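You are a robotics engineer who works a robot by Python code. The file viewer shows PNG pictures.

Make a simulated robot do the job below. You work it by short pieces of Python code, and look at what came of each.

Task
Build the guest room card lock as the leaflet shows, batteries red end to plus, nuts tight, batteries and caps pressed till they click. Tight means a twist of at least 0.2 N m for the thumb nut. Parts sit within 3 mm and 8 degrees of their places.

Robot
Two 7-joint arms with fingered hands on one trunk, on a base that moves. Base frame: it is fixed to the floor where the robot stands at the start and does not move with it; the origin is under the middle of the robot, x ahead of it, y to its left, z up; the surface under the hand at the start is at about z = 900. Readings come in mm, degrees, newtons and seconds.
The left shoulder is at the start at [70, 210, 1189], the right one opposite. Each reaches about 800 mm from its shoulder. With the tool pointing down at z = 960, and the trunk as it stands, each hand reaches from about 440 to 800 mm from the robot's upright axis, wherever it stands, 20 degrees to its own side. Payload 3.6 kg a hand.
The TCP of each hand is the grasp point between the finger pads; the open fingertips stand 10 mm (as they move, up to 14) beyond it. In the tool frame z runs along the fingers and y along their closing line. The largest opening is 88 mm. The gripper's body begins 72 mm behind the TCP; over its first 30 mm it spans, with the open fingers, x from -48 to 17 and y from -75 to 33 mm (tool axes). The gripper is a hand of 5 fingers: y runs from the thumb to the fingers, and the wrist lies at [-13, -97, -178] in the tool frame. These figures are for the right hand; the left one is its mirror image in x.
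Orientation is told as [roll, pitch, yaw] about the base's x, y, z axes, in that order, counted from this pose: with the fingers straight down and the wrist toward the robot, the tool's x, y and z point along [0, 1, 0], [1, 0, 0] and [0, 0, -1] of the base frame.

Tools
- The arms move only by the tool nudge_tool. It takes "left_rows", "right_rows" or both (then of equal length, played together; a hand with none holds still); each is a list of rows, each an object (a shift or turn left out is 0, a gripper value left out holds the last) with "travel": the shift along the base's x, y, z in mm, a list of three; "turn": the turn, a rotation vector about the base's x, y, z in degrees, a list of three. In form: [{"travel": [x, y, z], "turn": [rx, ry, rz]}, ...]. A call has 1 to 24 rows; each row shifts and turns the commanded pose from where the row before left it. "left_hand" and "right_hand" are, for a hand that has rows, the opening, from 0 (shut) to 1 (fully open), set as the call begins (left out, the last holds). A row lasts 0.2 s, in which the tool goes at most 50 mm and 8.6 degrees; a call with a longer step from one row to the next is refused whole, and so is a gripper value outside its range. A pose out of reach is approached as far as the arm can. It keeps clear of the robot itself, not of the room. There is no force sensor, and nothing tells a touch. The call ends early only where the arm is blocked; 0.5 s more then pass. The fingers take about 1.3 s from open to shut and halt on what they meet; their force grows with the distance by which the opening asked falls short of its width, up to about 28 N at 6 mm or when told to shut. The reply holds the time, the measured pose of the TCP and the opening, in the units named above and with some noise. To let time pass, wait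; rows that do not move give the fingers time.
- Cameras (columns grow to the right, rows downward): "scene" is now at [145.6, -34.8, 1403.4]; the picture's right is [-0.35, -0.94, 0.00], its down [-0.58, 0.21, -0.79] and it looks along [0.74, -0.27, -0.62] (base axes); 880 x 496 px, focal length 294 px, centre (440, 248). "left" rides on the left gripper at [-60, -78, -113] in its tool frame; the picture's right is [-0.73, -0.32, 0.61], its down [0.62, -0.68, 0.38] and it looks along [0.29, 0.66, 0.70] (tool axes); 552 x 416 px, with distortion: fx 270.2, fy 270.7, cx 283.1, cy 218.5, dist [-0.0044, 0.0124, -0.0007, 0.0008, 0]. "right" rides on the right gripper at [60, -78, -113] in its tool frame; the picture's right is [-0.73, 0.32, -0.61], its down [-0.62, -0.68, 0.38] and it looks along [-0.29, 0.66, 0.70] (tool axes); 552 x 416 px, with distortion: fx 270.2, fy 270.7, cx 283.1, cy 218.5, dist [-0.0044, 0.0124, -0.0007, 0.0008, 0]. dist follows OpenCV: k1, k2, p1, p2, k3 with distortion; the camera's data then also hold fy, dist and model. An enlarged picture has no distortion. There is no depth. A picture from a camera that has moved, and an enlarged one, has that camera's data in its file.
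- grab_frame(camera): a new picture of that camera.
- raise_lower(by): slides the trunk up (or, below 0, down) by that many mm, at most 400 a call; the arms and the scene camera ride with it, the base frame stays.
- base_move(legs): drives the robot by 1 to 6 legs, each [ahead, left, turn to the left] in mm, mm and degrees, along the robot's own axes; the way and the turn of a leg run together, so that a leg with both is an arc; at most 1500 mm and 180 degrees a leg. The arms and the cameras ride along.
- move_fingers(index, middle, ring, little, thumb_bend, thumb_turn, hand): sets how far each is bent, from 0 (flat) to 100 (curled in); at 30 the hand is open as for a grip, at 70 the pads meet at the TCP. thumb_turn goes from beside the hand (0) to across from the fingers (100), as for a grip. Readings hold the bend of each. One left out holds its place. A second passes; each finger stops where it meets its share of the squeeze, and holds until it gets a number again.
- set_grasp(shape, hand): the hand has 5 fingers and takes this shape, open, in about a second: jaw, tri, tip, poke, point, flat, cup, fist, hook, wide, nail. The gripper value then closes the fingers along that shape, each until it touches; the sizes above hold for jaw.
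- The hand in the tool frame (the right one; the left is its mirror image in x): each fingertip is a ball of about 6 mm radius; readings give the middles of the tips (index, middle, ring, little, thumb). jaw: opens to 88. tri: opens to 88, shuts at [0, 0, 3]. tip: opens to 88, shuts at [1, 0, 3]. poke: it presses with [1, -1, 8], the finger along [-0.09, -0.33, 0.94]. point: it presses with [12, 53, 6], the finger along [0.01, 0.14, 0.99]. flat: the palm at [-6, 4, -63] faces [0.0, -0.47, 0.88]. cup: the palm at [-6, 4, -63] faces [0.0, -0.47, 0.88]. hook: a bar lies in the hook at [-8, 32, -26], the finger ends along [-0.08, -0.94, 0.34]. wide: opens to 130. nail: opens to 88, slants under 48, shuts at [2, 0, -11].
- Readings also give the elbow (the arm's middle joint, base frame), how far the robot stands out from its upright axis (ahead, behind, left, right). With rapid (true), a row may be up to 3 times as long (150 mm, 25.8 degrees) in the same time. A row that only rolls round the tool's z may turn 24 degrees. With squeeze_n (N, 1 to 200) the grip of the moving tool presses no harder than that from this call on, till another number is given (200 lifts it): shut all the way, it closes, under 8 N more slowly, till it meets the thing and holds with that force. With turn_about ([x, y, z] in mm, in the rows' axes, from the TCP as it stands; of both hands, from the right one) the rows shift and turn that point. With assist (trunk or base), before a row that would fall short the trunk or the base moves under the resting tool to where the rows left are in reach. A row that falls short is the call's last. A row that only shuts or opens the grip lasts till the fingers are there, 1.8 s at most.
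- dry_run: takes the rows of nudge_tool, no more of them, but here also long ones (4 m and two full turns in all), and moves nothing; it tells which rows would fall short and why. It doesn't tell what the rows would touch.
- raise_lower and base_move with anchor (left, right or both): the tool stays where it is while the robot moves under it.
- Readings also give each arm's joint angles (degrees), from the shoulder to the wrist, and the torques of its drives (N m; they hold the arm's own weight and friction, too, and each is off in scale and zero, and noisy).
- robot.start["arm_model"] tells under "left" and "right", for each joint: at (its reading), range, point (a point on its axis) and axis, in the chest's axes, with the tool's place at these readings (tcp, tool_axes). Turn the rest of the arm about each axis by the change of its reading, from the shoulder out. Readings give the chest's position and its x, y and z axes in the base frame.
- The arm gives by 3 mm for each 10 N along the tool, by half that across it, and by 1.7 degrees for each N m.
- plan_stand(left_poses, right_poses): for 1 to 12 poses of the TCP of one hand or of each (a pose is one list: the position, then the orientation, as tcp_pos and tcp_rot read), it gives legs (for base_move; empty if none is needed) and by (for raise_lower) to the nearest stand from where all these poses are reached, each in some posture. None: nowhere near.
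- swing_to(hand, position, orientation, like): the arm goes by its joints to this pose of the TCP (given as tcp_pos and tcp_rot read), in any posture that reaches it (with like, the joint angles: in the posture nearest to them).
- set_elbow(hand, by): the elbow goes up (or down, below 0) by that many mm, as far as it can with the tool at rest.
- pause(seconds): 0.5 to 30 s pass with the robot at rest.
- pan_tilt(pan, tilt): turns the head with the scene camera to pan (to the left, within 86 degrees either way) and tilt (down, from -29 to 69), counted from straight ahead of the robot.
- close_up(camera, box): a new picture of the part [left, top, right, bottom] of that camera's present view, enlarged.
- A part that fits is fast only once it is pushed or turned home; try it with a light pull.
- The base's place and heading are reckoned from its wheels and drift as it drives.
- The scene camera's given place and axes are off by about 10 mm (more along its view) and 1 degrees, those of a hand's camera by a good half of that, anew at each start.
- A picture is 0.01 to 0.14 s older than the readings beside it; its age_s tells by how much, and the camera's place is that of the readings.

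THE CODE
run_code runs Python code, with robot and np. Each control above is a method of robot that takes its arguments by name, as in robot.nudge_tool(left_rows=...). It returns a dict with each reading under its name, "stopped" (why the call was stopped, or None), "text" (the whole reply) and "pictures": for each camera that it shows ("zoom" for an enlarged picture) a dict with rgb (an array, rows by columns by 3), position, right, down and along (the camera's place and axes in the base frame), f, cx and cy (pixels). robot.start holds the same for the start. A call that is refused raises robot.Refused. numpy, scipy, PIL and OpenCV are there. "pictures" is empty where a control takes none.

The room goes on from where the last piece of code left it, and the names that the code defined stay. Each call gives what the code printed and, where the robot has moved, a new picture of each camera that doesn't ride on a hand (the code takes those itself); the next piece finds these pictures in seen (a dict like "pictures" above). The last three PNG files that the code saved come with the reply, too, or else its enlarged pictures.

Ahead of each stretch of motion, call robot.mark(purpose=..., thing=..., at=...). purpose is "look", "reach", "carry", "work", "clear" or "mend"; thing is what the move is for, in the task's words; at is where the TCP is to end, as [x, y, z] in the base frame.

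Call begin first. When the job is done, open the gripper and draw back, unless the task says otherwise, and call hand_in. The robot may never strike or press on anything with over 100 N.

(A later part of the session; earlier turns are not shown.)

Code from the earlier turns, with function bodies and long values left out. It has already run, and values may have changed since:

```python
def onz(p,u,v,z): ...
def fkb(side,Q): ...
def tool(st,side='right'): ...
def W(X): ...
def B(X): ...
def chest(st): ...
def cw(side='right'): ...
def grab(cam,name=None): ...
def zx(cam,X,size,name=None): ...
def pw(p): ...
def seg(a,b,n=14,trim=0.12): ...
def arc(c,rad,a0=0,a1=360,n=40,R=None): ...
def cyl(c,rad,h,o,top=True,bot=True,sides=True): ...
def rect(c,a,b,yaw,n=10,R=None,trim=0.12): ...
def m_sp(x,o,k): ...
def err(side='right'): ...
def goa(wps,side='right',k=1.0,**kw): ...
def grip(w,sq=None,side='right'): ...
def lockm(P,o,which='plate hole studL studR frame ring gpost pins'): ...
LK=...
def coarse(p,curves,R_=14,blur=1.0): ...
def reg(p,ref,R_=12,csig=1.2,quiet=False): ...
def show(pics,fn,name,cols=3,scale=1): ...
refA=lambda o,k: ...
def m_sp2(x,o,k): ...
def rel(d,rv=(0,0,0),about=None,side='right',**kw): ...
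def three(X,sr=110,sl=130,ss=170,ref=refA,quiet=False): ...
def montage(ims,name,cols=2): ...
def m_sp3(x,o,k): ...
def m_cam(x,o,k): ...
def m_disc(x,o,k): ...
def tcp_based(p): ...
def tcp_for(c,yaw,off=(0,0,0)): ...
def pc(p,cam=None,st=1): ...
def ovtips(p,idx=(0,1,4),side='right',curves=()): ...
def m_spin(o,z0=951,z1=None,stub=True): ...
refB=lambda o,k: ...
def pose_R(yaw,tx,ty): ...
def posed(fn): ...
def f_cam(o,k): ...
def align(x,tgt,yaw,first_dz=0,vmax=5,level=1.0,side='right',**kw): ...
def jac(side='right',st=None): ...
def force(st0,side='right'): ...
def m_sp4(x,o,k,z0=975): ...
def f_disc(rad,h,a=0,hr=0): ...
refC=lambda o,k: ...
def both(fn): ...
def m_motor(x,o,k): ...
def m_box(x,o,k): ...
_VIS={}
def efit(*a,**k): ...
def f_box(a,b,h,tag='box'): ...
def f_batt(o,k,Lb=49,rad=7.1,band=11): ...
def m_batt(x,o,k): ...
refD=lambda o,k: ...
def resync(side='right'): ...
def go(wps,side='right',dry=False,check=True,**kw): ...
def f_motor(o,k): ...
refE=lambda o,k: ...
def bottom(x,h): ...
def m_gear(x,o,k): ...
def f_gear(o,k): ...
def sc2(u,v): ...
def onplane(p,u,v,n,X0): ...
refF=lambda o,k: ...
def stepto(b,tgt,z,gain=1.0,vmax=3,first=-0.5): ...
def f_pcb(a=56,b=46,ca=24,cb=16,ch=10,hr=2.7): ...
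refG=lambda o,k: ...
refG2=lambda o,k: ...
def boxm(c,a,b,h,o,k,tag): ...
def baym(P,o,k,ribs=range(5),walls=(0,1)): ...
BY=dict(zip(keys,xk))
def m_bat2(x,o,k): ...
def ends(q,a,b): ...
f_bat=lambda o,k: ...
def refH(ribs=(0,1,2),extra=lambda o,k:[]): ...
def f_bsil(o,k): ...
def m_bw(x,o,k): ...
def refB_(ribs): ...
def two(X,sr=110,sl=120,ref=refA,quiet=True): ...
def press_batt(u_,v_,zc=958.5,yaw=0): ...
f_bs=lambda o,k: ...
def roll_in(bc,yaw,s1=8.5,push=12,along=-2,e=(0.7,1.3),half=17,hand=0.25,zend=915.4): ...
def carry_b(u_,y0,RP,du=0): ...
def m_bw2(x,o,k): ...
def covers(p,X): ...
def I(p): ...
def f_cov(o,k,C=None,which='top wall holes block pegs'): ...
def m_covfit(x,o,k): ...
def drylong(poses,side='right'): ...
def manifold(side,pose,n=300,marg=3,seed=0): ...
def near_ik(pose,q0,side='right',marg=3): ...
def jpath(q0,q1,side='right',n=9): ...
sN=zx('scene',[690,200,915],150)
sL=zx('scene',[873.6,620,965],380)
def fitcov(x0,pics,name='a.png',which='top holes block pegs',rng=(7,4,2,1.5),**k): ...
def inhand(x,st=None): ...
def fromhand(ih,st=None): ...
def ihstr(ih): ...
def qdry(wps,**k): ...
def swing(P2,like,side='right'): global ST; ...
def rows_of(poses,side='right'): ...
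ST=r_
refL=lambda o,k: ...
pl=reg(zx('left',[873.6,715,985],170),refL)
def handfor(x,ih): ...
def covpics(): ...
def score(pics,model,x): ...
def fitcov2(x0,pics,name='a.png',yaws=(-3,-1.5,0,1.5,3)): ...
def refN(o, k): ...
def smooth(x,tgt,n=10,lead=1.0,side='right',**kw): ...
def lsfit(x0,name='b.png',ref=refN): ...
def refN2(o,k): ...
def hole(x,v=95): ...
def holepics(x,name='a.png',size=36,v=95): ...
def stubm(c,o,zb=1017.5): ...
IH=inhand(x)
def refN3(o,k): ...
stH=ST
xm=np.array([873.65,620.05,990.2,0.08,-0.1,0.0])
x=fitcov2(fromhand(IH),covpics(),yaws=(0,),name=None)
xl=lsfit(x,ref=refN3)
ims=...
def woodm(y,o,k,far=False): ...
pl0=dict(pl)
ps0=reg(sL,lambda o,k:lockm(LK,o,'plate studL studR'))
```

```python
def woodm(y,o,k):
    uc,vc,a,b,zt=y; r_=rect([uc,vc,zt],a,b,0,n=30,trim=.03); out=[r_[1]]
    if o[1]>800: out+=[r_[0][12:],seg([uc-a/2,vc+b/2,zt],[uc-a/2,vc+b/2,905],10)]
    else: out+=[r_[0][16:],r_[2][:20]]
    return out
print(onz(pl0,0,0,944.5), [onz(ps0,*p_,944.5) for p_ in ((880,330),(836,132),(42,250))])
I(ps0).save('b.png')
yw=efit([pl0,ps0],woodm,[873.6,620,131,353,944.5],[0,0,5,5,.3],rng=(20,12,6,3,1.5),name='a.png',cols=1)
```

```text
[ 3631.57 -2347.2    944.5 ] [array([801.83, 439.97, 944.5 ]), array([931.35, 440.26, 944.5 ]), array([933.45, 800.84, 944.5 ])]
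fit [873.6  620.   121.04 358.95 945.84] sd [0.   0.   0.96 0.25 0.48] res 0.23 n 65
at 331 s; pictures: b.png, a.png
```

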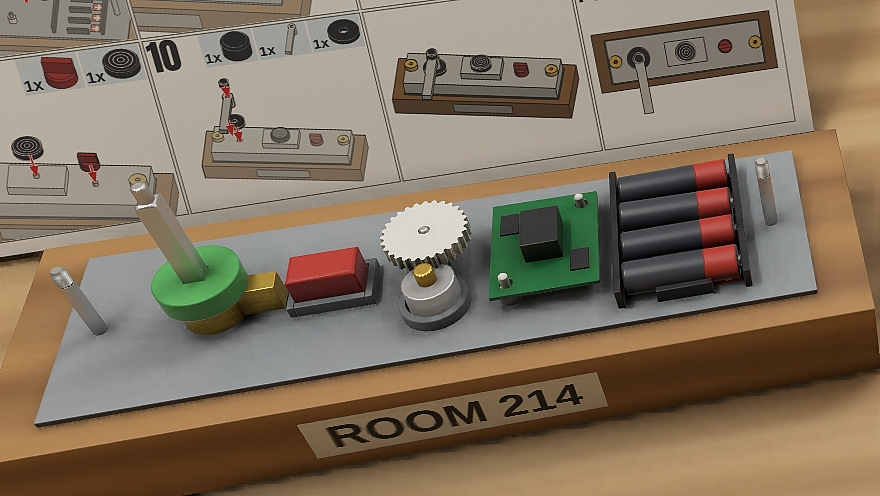

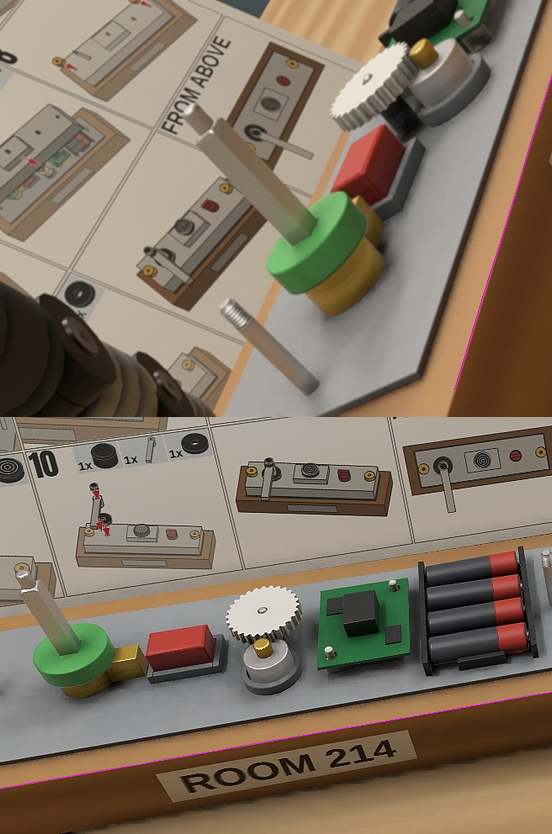

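```python
WD=[873.6,620,121.04,358.95,945.85]
def refW(o,k):
    r_=lockm(LK,o,'plate'); return woodm(WD,o,k)+[seg([827.95,776,945.85],[827.95,464,945.85],30,.02)]
xl=lsfit(x,ref=refW); print(xl-x)
def wrench(st0,side='right'):
    dt=np.array(ST[side+'_joint torques'])-np.array(st0[side+'_joint torques']); q=np.array([ST[side+'_joint angles']],float); p_,R_,A,P=fkb(side,q); cp,cR=chest(ST)
    J=np.c_[jac(side),W(A[0]@cR.T)]; wgt=np.array([1,1,1,1,3,3,3.]); return -np.linalg.lstsq(J*wgt[:,None],dt*wgt,rcond=None)[0]
print(wrench(stH), stH['right_joint torques'],ST['right_joint torques'])
```

```text
fit [873.58 619.71 982.37   0.66   0.16  -0.31] sd [0.25 0.06 0.22 0.09 0.09 0.08] res 0.24 n 342 
[ 0.38 -0.36  0.51  0.11  0.06 -0.04]
[-3.35 -7.55 16.59  1.65 -1.13  0.82] [24.75, 0.96, 8.07, -3.0, -1.44, -0.25, 0.15] [15.58, -0.98, 4.44, -0.82, 0.45, -0.06, -0.09]
at 331 s; pictures: b.png
```

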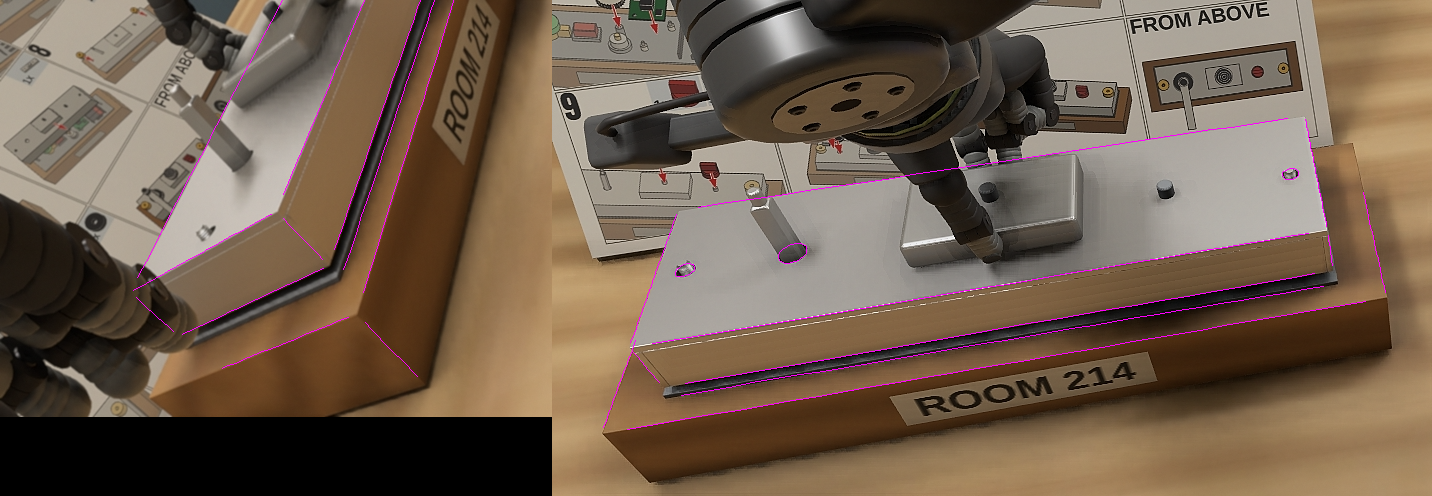

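```python
robot.mark(purpose="mend",thing="the cover",at=B([874.9,621.1,992]).tolist())
st1=ST; xm=np.array([873.6,619.9,982.2,0.6,0.1,-0.3])
smooth(xm,[873.6,619.9,988.4,0.35,0.1,-0.2],n=5); print('F',force(stH))
x=fitcov2(fromhand(IH),covpics(),yaws=(0,),name=None); IH=inhand(x); print(ihstr(IH))
xl=lsfit(x,ref=refW); print(xl-x)
hpL=[tcp_based(zx('right',hole(x,142),24)),zx('scene',hole(x,142),70)]; hpR=[tcp_based(zx('right',hole(x,-142),50)),zx('scene',hole(x,-142),70)]
montage([I(p_) for p_ in hpL+hpR],'a.png',2)
```

```text
right t 332.2 W [874.91 621.5  994.9 ] rpy [-2.7  0.  -0.3] err [-0.    0.41 -0.63] [ 0.02  0.24 -0.12] w 33.9 q [116.5, 19.3, -128.7, 95.4, 74.2, -66.7, 103.2] stopped None
F [ 1.64  0.92 -3.1 ]
fit [872.93 619.42 981.14   0.32   0.46   0.11] sd [0.03 0.03 0.04 0.02 0.02 0.09] res 0.24 n 369 
(array([-1.43, -1.97, 13.84]), array([3.16, 0.1 , 0.62]))
fit [872.78 619.44 981.65   0.36   0.47  -0.19] sd [0.24 0.05 0.22 0.09 0.09 0.08] res 0.25 n 348 
[-0.15  0.02  0.51  0.04  0.01 -0.3 ]
at 332 s; pictures: scene, b.png, a.png
```

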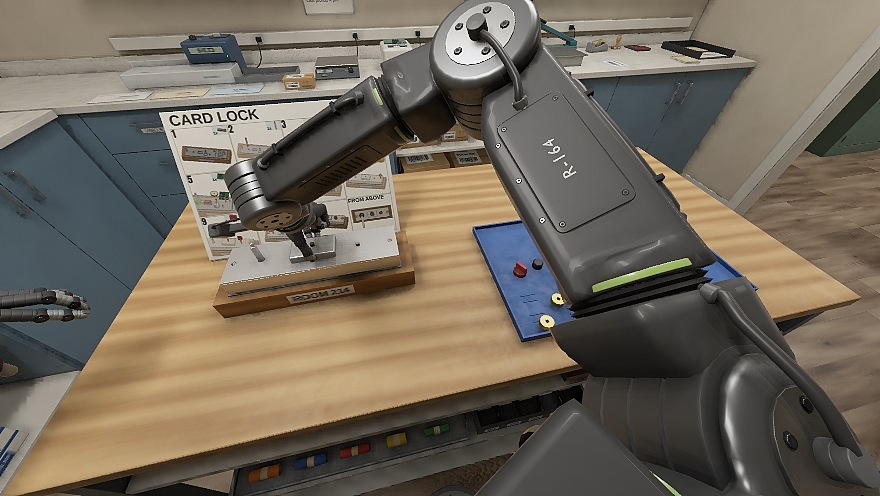

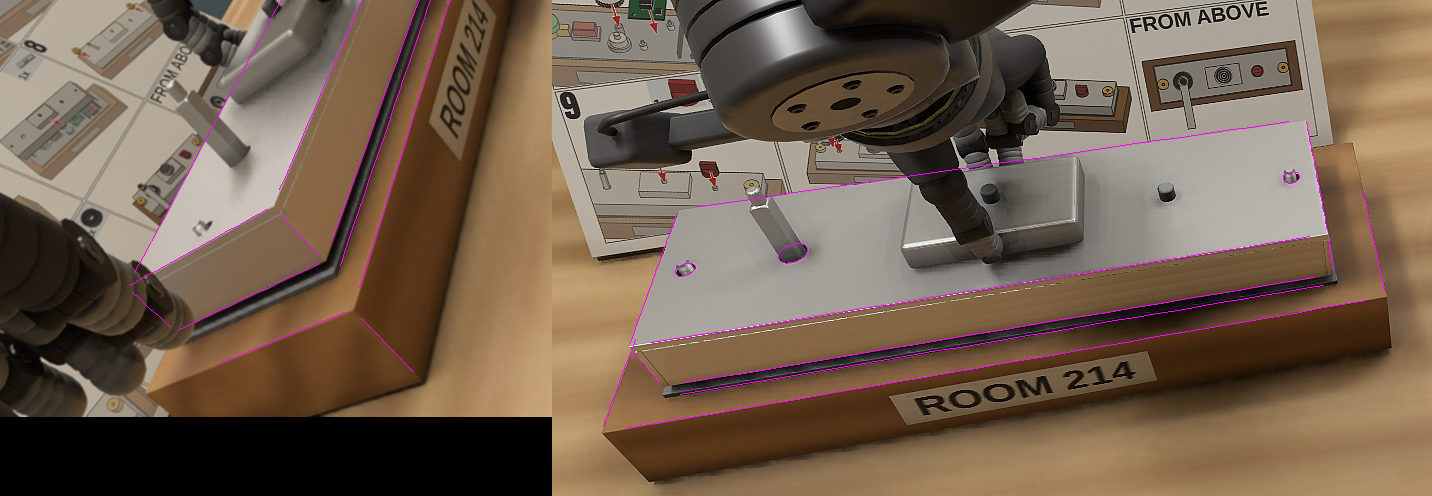

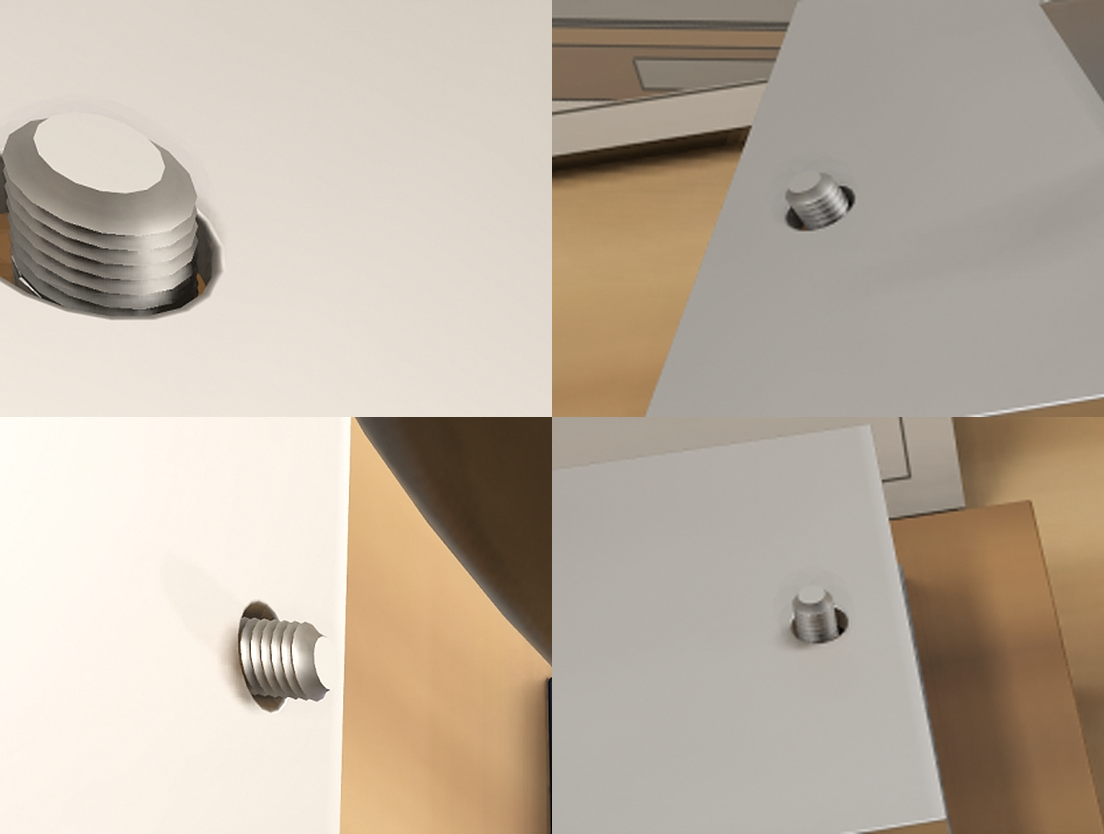

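```python
xm=np.array([872.85,619.43,981.4,0.34,0.46,0.0])
smooth(xm,[873.65,620.0,981.9,-0.1,0.3,0.0],n=5); print('F',force(stH))
x=fitcov2(fromhand(IH),covpics(),yaws=(0,),name=None); IH=inhand(x); print(ihstr(IH))
xl=lsfit(x,ref=refW); print(xl-x)
hpL=[tcp_based(zx('right',hole(x,142),24)),zx('scene',hole(x,142),70)]; hpR=[tcp_based(zx('right',hole(x,-142),50)),zx('scene',hole(x,-142),70)]
montage([I(p_) for p_ in hpL+hpR],'a.png',2)
```

```text
right t 333.6 W [875.05 620.7  997.3 ] rpy [-2.7  0.1 -0.8] err [-0.68 -0.98  1.27] [ 0.18  0.34 -0.18] w 33.9 q [116.6, 19.2, -128.4, 95.1, 74.6, -67.1, 103.3] stopped None
F [ 1.97  1.53 -3.24]
fit [873.22 618.51 983.54   0.07  -0.17  -0.37] sd [0.04 0.04 0.04 0.02 0.02 0.13] res 0.25 n 361 
(array([-1.57, -1.77, 13.85]), array([ 2.53, -0.49,  0.86]))
fit [873.38 619.75 983.92   0.16  -0.04  -0.22] sd [0.24 0.05 0.22 0.09 0.09 0.08] res 0.24 n 338 
[0.16 1.24 0.38 0.09 0.13 0.15]
at 334 s; pictures: scene, b.png, a.png
```

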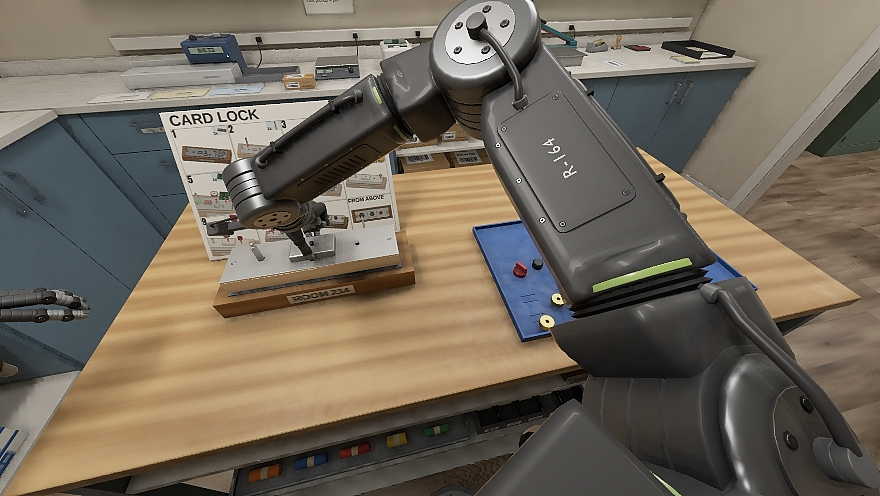

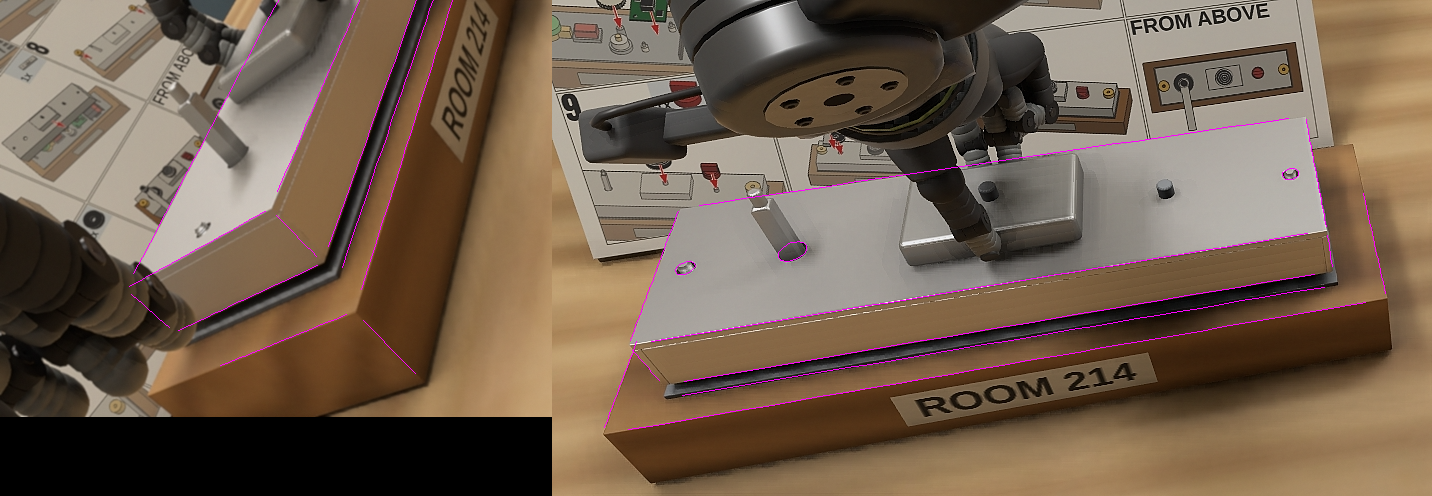

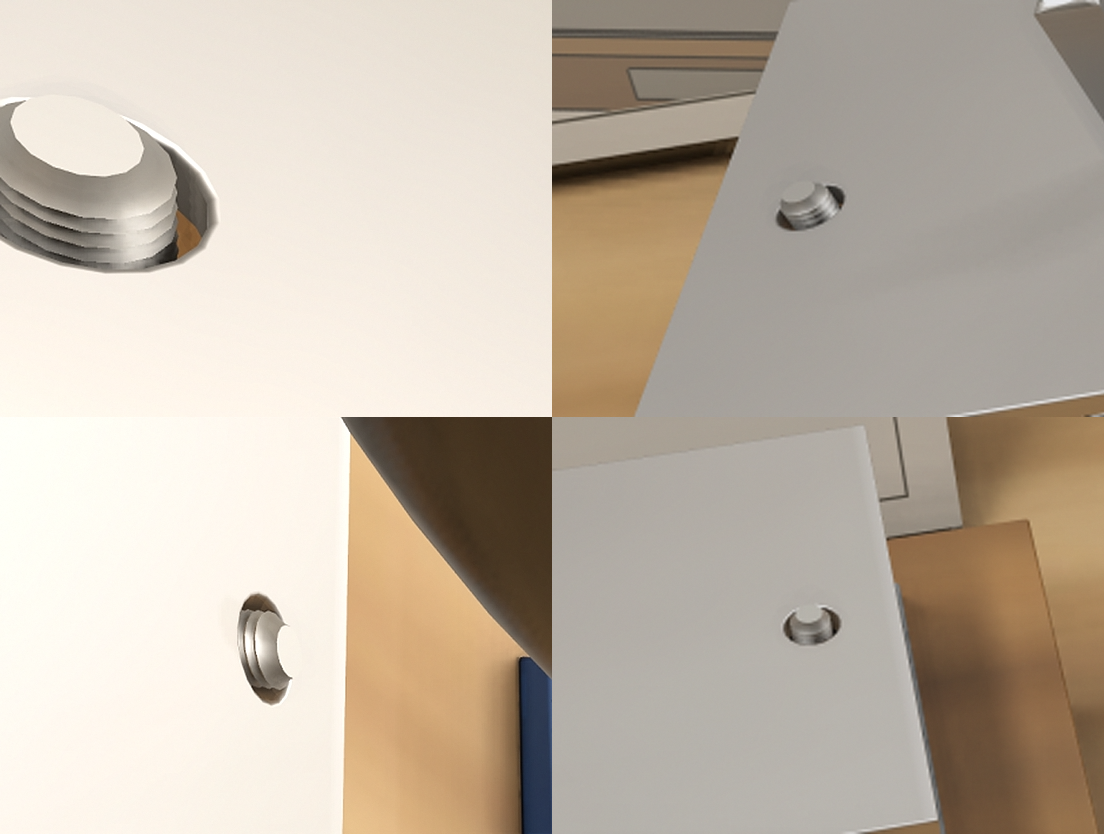

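```python
robot.mark(purpose="carry",thing="the cover",at=B([875.8,621.8,990]).tolist())
xm=np.array([873.35,619.7,983.8,0.13,-0.1,-0.25]); stH=ST
smooth(xm,[873.65,620.0,976.3,-0.08,0.0,-0.1],n=8,lead=0.25); print('F',force(stH))
x=fitcov2(fromhand(IH),covpics(),yaws=(0,),name=None); print(ihstr(inhand(x)))
xl=lsfit(x,ref=refW); print(xl-x)
hpL=[tcp_based(zx('right',hole(x,142),24)),zx('scene',hole(x,142),70)]; hpR=[tcp_based(zx('right',hole(x,-142),50)),zx('scene',hole(x,-142),70)]
montage([I(p_) for p_ in hpL+hpR],'a.png',2)
```

```text
right t 335.3 W [877.33 622.14 990.4 ] rpy [-2.7 -0.1 -1.4] err [1.26 0.19 1.87] [ 0.08 -0.01 -0.57] w 33.9 q [116.5, 18.4, -129.5, 94.5, 74.9, -66.4, 103.9] stopped None
F [-0.62 -0.46  8.82]
fit [875.27 620.68 976.76  -0.09  -0.02   0.04] sd [0.04 0.04 0.05 0.02 0.03 0.09] res 0.26 n 361 
(array([-0.86, -2.05, 13.69]), array([2.68, 0.11, 1.31]))
fit [874.46 620.92 978.37   0.1    0.12  -0.25] sd [0.27 0.06 0.25 0.1  0.1  0.09] res 0.25 n 341 
[-0.81  0.24  1.61  0.19  0.14 -0.29]
at 335 s; pictures: scene, b.png, a.png
```

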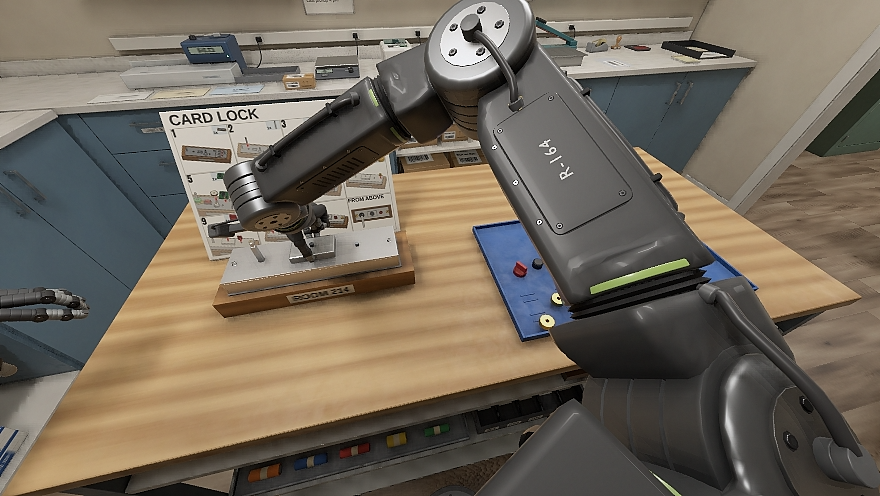

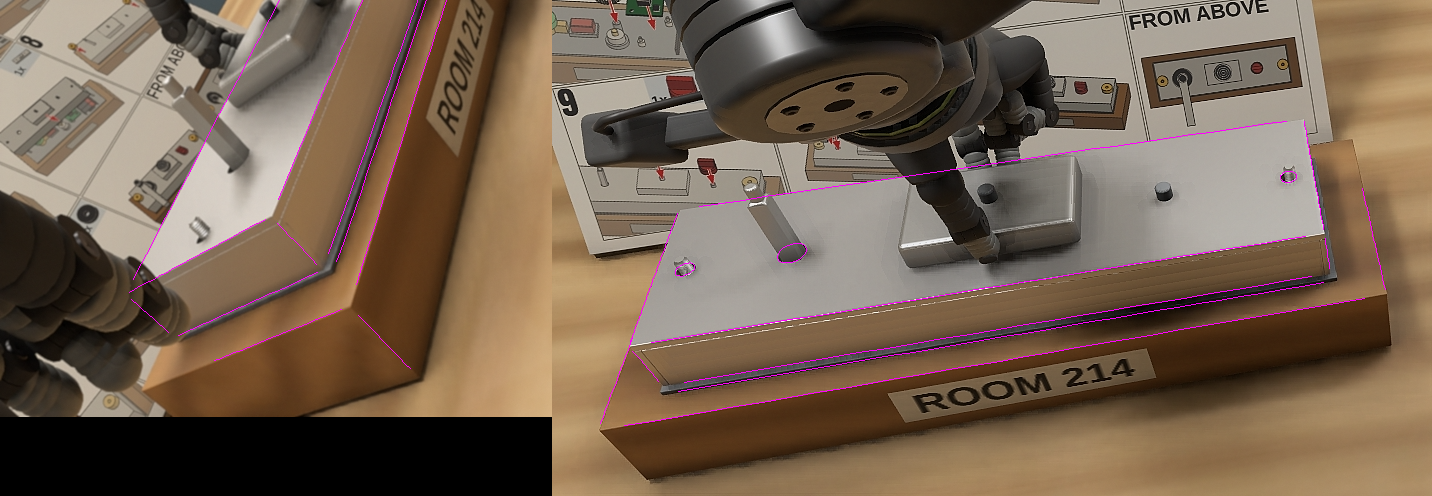

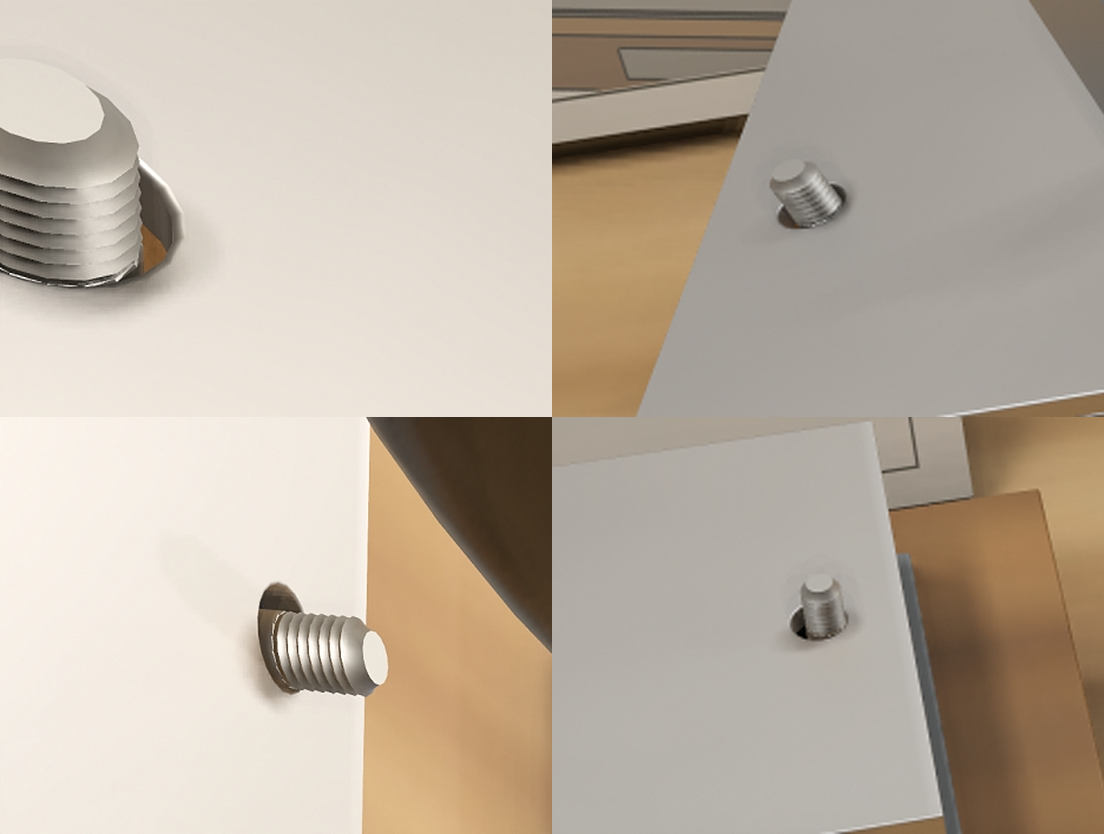

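```python
def f_nut(o,k,r=14.6,h=14,hr=3.6,sides=True):
    P=np.array([[r*np.cos(np.radians(30*i)),r*np.sin(np.radians(30*i)),0] for i in range(12)])
    vis=_VIS.setdefault(('nut',k),[float((P[i]+P[(i+1)%12])[:2]@(o[:2]-(P[i]+P[(i+1)%12])[:2]/2))>0 for i in range(12)])
    out=[seg(P[i],P[(i+1)%12],4,.2) for i in range(12)]+[arc([0,0,0],hr,n=20)]
    for i in range(12):
        if sides and vis[i]: out.append(seg(P[i]-[0,0,h],P[(i+1)%12]-[0,0,h],4,.2))
        if sides and vis[i]!=vis[i-1]: out.append(seg(P[i],P[i]-[0,0,h],5))
    return out
def fitnut(pics,c0,name='a.png',free=(2,2,1,10,0,0,1,1,.5),geo=(14.6,14,3.6),rng=(10,6,3,1.5)):
    m=lambda y,o,k:posed(lambda o,k:f_nut(o,k,*y[6:9]))(y[:6],o,k); best=None
    for a in (0,10,20):
        y=efit(pics,m,list(c0)+[a,0,0]+list(geo),free,rng=rng,quiet=True); _VIS.clear(); s=score(pics,m,y)
        if best is None or s>best[0]: best=(s,y)
    return efit(pics,m,best[1],free,rng=(3,1.5),name=name)
n1=fitnut([sN],(705,183.4,921),free=(2,2,0,10,0,0,1,2,.5)); n2=fitnut([sN],(666,227,921),name='b.png',free=(2,2,0,10,0,0,1,2,.5))
def yawrange(u_,v_,z_,y0=30):
    out=[]
    for sg in (1,-1):
        ys=[y0+sg*9*i for i in range(1,20)]
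        ps=[(873.6,620,1040,0),((873.6+u_)/2,(620+v_)/2,1040,y0/2),(u_,v_,1040,y0),(u_,v_,z_,y0)]+[(u_,v_,z_,y_) for y_ in ys]
        t_=robot.dry_run(right_rows=rows_of(ps))['text'].split('\n')[0]
        import re; m=re.search(r'row (\d+): ([^;]*)',t_); out.append((ps[int(m.group(1))-1][3],m.group(2)) if m else ('all',ys[-1]))
    return out
print('right',yawrange(873.6,478,991)); print('left',yawrange(873.6,762,991))
```

```text
fit [705.06 183.8  921.    19.14   0.     0.    12.47  14.42   3.79] sd [0.04 0.05 0.   1.11 0.   0.   0.04 0.13 0.06] res 0.28 n 104 
fit [665.74 227.62 921.    -7.58   0.     0.    12.43  14.57   3.84] sd [0.04 0.05 0.   1.01 0.   0.   0.03 0.19 0.06] res 0.27 n 95 
right [(156, 'joint 3, 5, 6 at its end (1 is at the shoulder)'), (-78, 'joint 3, 6 at its end (1 is at the shoulder)')]
left [(120, 'the arm is stretched'), (-42, 'joint 2, 3, 6 at its end (1 is at the shoulder)')]
at 335 s; pictures: scene, a.png, b.png
```

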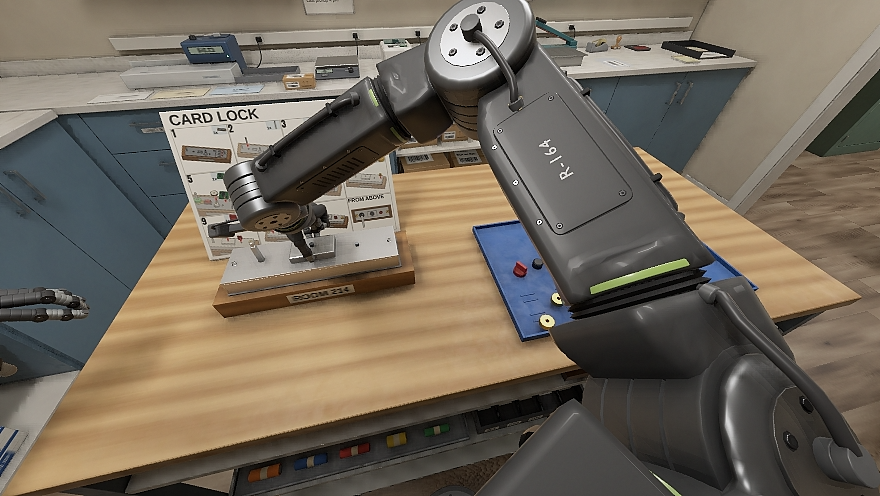

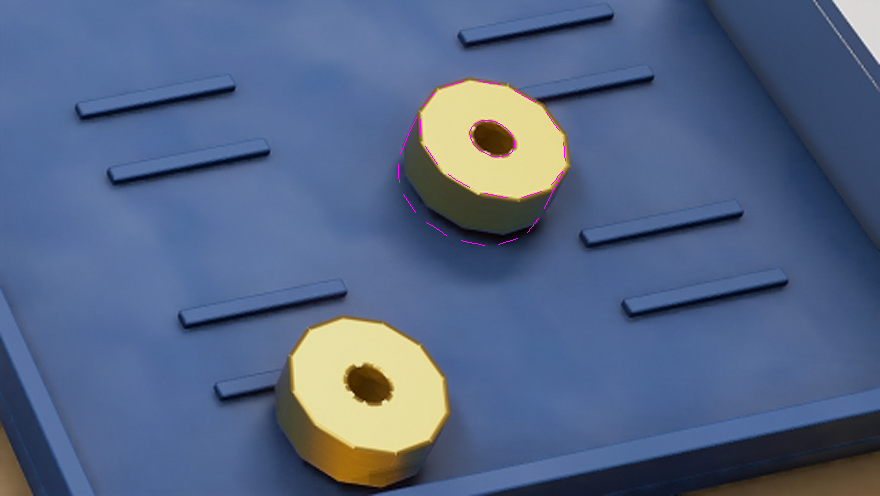

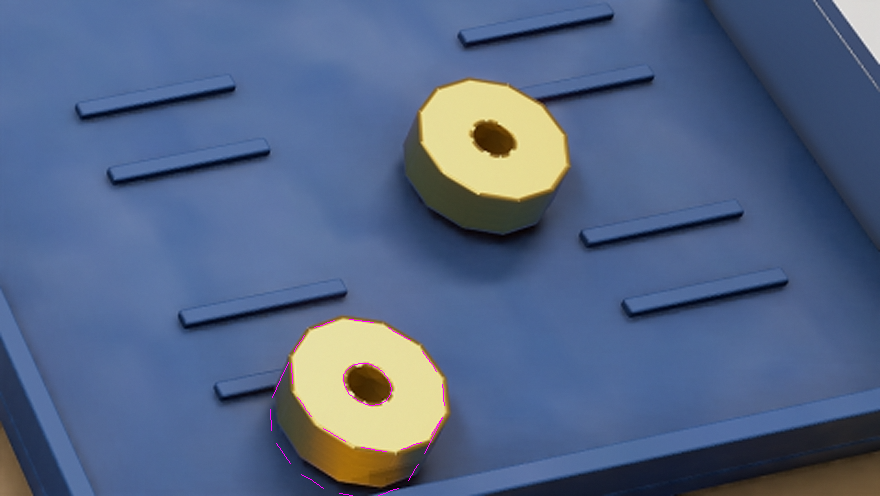

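```python
robot.mark(purpose="clear",thing="the cover",at=B([874,615,1030]).tolist())
c=cw(); go([tuple(c)],hand=0.72,sq=12,quiet=True); print(ST['right_fingertips'])
go([(c[0],c[1],c[2]+14),(872,610,1026,0)],vmax=14)
xl=lsfit([874.4,620.9,977.8,0,0,0],ref=refW)
for yp in (70,90,105):
  for mid in ((800,400,1030,40),(790,330,1020,60)):
    ps=[(860,560,1030,8),mid,(690,250,990,yp),(665.7,227.6,960,yp),(665.7,227.6,917,yp),(665.7,227.6,960,yp),(760,340,1015,(yp+140)/2),(873.6,478,1020,140),(873.6,478,995,140),(873.6,478,992,60),(873.6,478,992,-60),(873.6,478,1030,0),(873.6,762,1040,30)]
    print(yp,mid,drylong(ps).split('\n')[0][:140])
```

```text
[[7.3, 36.3, 3.8], [-8.6, 38.1, 4.1], [-20.6, -5.6, -46.9], [-29.9, -7.0, -51.7], [0.1, -39.3, 2.9]]
right t 338.5 W [ 872.77  611.11 1026.8 ] rpy [ 0.1  0.2 -0.4] err [0.77 1.11 0.8 ] [ 0.1  0.2 -0.4] w 64.6 q [121.4, 23.0, -128.4, 99.2, 76.6, -65.8, 102.5] stopped None
fit [874.4  620.88 978.45   0.1    0.16  -0.17] sd [0.25 0.06 0.23 0.09 0.09 0.09] res 0.27 n 341 
70 (800, 400, 1030, 40) every row is in reach
70 (790, 330, 1020, 60) every row is in reach
90 (800, 400, 1030, 40) every row is in reach
90 (790, 330, 1020, 60) every row is in reach
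105 (800, 400, 1030, 40) every row is in reach
105 (790, 330, 1020, 60) every row is in reach
at 339 s; pictures: scene, b.png
```

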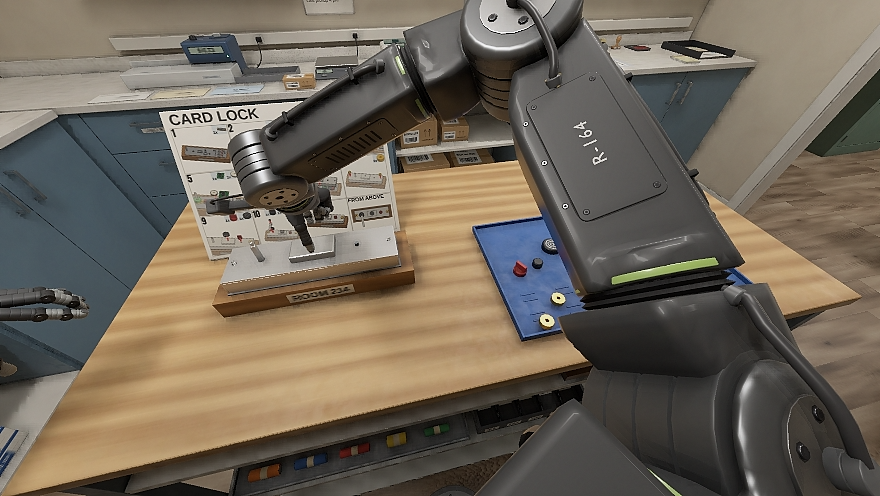

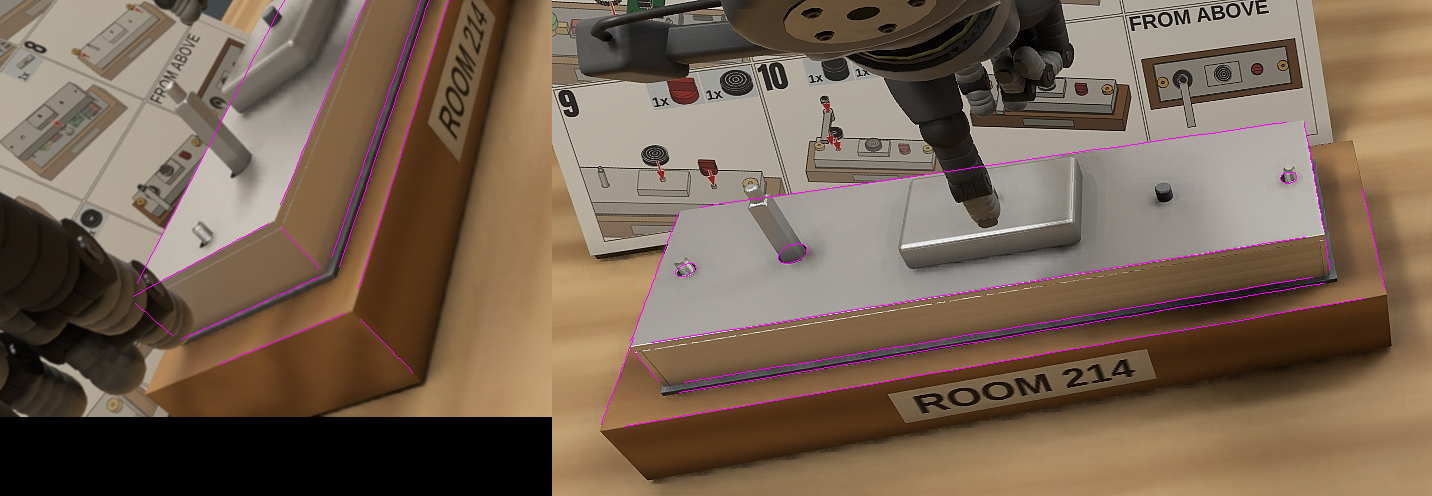

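```python
COV=np.array([874.4,620.9,978.1,0.05,0,0])
robot.mark(purpose="reach",thing="the thumb nut",at=B([665.7,227.6,919]).tolist())
go([(858,540,1030,12),(795,380,1022,50),(690,255,975,92),(665.7,227.0,945,97.4)],hand=0.48,wmax=7)
print(ST['right_fingertips'])
pr=tcp_based(zx('right',[665.7,227.6,915],55)); ps_=zx('scene',[665.7,227.6,915],80)
nA=fitnut([pr],(665.7,227.6,921),geo=(12.45,11.5,3.8),free=(2,2,2,10,0,0,0,2,.5),rng=(20,10,5,2))
montage([I(pr),I(ps_),ovtips(grab('right')),I(zx('right',[705,183.8,915],55))],'b.png',2)
```

```text
right t 343.0 W [665.18 228.96 946.  ] rpy [ 0.1  0.3 97.2] err [-0.52  1.96  1.  ] [-0.31  0.06 -0.2 ] w 42.4 q [93.8, 122.3, -105.3, 128.3, 116.5, -69.3, -75.3] stopped None
[[7.0, 26.6, 2.9], [-7.9, 26.8, 2.7], [-20.8, -6.1, -45.9], [-31.1, -6.4, -51.4], [-0.1, -27.8, 3.3]]
fit [665.17 226.27 921.01  -8.05   0.     0.    12.45  10.66   3.8 ] sd [0.07 0.12 0.22 0.59 0.   0.   0.   0.11 0.03] res 0.24 n 98
at 343 s; pictures: scene, a.png, b.png
```

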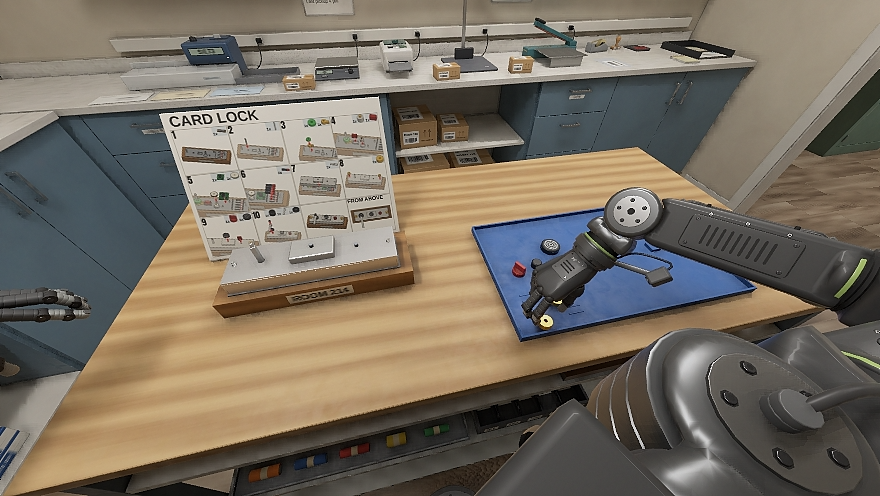

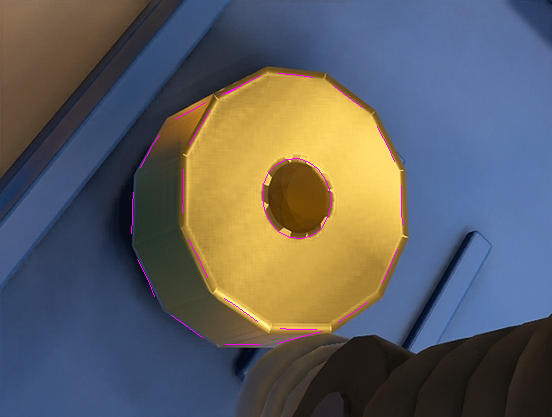

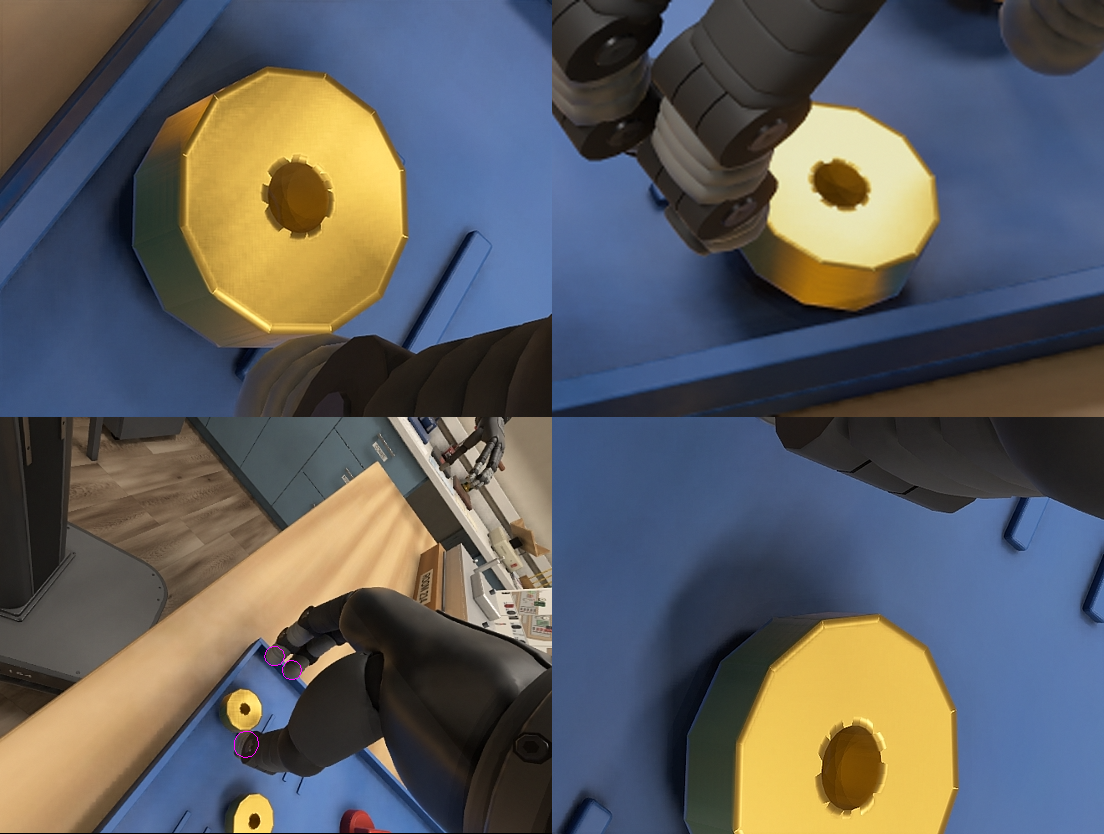

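```python
go([(665.7,224.4,932),(665.7,224.4,917.8)],vmax=9,quiet=True); st0=ST
go([(665.7,224.4,917.8)],hand=0,sq=14); print(ST['right_fingertips'],force(st0))
robot.mark(purpose="carry",thing="the thumb nut",at=B([873.6,478,996]).tolist())
go([(665.7,224.4,926),(672,232,950)],vmax=12); print(ST['right_fingertips'])
mnut=posed(lambda o,k:f_nut(o,k,12.45,10.7,3.8))
def nutfit(x0,pics=None,name='a.png',yaws=(0,),sig=(2,2,1.5,6,3,3),rng=(14,7,3,1.5)):
    pics=pics or [tcp_based(zx('right',np.array(x0[:3])-[0,0,4],50))]; best=None
    for a in yaws:
        y=efit(pics,mnut,np.array(x0)+[0,0,0,a,0,0],sig,rng=rng,quiet=True); _VIS.clear(); s=score(pics,mnut,y)
        if best is None or s>best[0]: best=(s,y)
    return efit(pics,mnut,best[1],sig,rng=(3,1.5),name=name)
c=W(tool(ST)[0]); x=nutfit([c[0],c[1],c[2]+2,-8,0,0],yaws=(-10,0,10)); IH=inhand(x); print(ihstr(IH))
montage([I(zx('scene',x[:3],70)),I(zx('left',x[:3],110))],'b.png',2)
```

```text
right t 346.4 W [666.93 226.67 917.2 ] rpy [ 0.1  0.3 97.2] err [ 1.23  2.27 -0.6 ] [-0.31  0.06 -0.2 ] w 18.7 q [92.8, 121.0, -110.6, 126.4, 114.8, -64.7, -78.7] stopped None
[[7.2, 14.5, 3.4], [-7.2, 15.1, 3.6], [-21.5, -5.6, -51.2], [-30.2, -7.0, -56.1], [0.0, -15.9, 2.8]] [-0.08  0.79 -3.64]
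right t 347.9 W [671.85 232.79 951.1 ] rpy [ 0.1  0.3 97.2] err [-0.15  0.79  1.1 ] [-0.31  0.06 -0.2 ] w 18.3 q [92.9, 120.8, -104.0, 128.0, 117.1, -68.7, -74.3] stopped None
[[8.0, 15.5, 4.2], [-7.2, 15.1, 3.6], [-20.8, -5.0, -54.3], [-31.0, -6.3, -58.3], [0.9, -16.0, 1.7]]
fit [671.5  233.26 954.35  -7.38  -0.25  -0.85] sd [0.08 0.14 0.21 0.62 0.35 0.26] res 0.31 n 85 
(array([ 0.3 ,  0.5 , -3.25]), array([  -0.7 ,   -0.79, -104.58]))
at 348 s; pictures: scene, a.png, b.png
```

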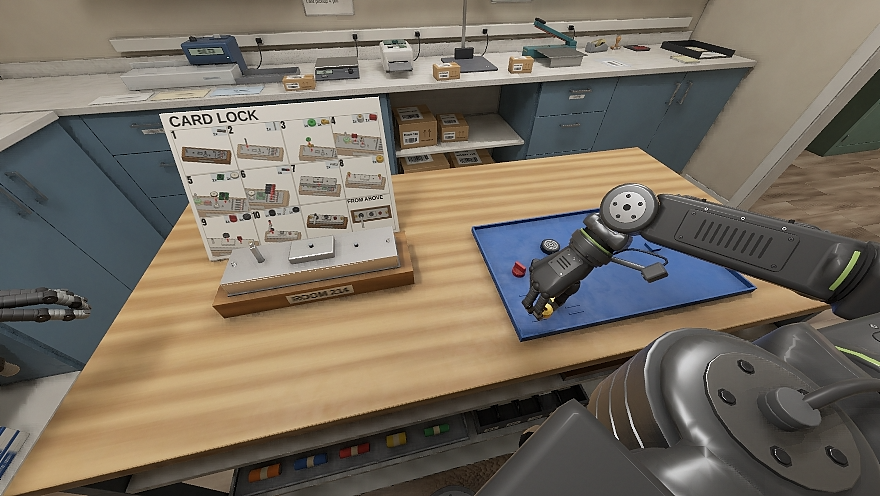

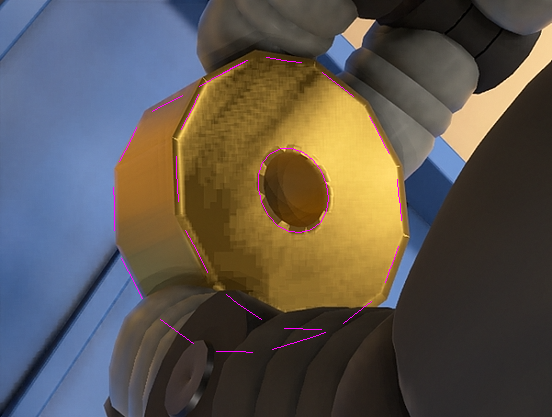

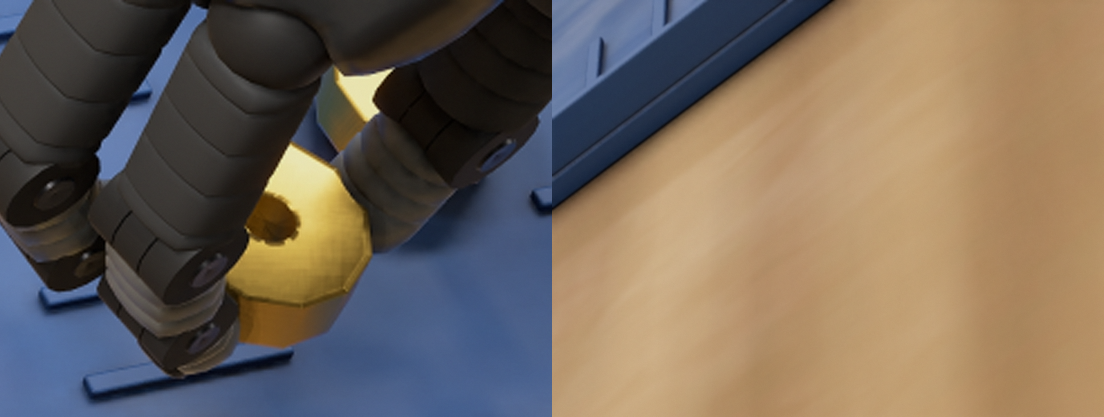

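```python
tp=tcp_for([873.6,478,1003.0],140,IH[0])
go([(740,310,1000,112),(850,450,1014,135),(tp[0]-0.2,tp[1]-0.9,1008,140),(tp[0]-0.2,tp[1]-0.9,tp[2]-1.2,140)],wmax=6,vmax=36)
def refCov(o,k):
    return posed(lambda o,k:f_cov(o,k,which='top'))(COV,o,k)+posed(lambda o,k:cyl([0,-80.1,6.3],3.96,6.3,o))(COV,o,k)
x=nutfit(fromhand(IH)); IH=inhand(x); print(ihstr(IH))
p3=[zx('right',[873.6,478,990],70),zx('left',[873.6,478,990],90),zx('scene',[873.6,478,990],90)]
_VIS.clear(); show([pw(tcp_based(p_)) for p_ in p3],lambda o,k:refCov(o,k)+mnut(x,o,k)+cyl([873.6,478,985.4],2.95,7.4,o),'b.png',3)
```

```text
right t 350.8 W [872.65 479.24 998.4 ] rpy [  0.3   0.2 139.8] err [-1.32  2.24 -0.15] [-0.36  0.04 -0.2 ] w 18.3 q [107.6, 42.6, -123.5, 70.6, 147.2, -80.5, -102.3] stopped None
fit [ 872.2   477.39 1004.82   34.28   -0.47   -2.62] sd [0.04 0.13 0.17 0.64 0.21 0.32] res 0.19 n 78 
(array([ 1.74, -0.87, -6.41]), array([  -3.08,   -0.03, -105.52]))
at 351 s; pictures: scene, a.png, b.png
```

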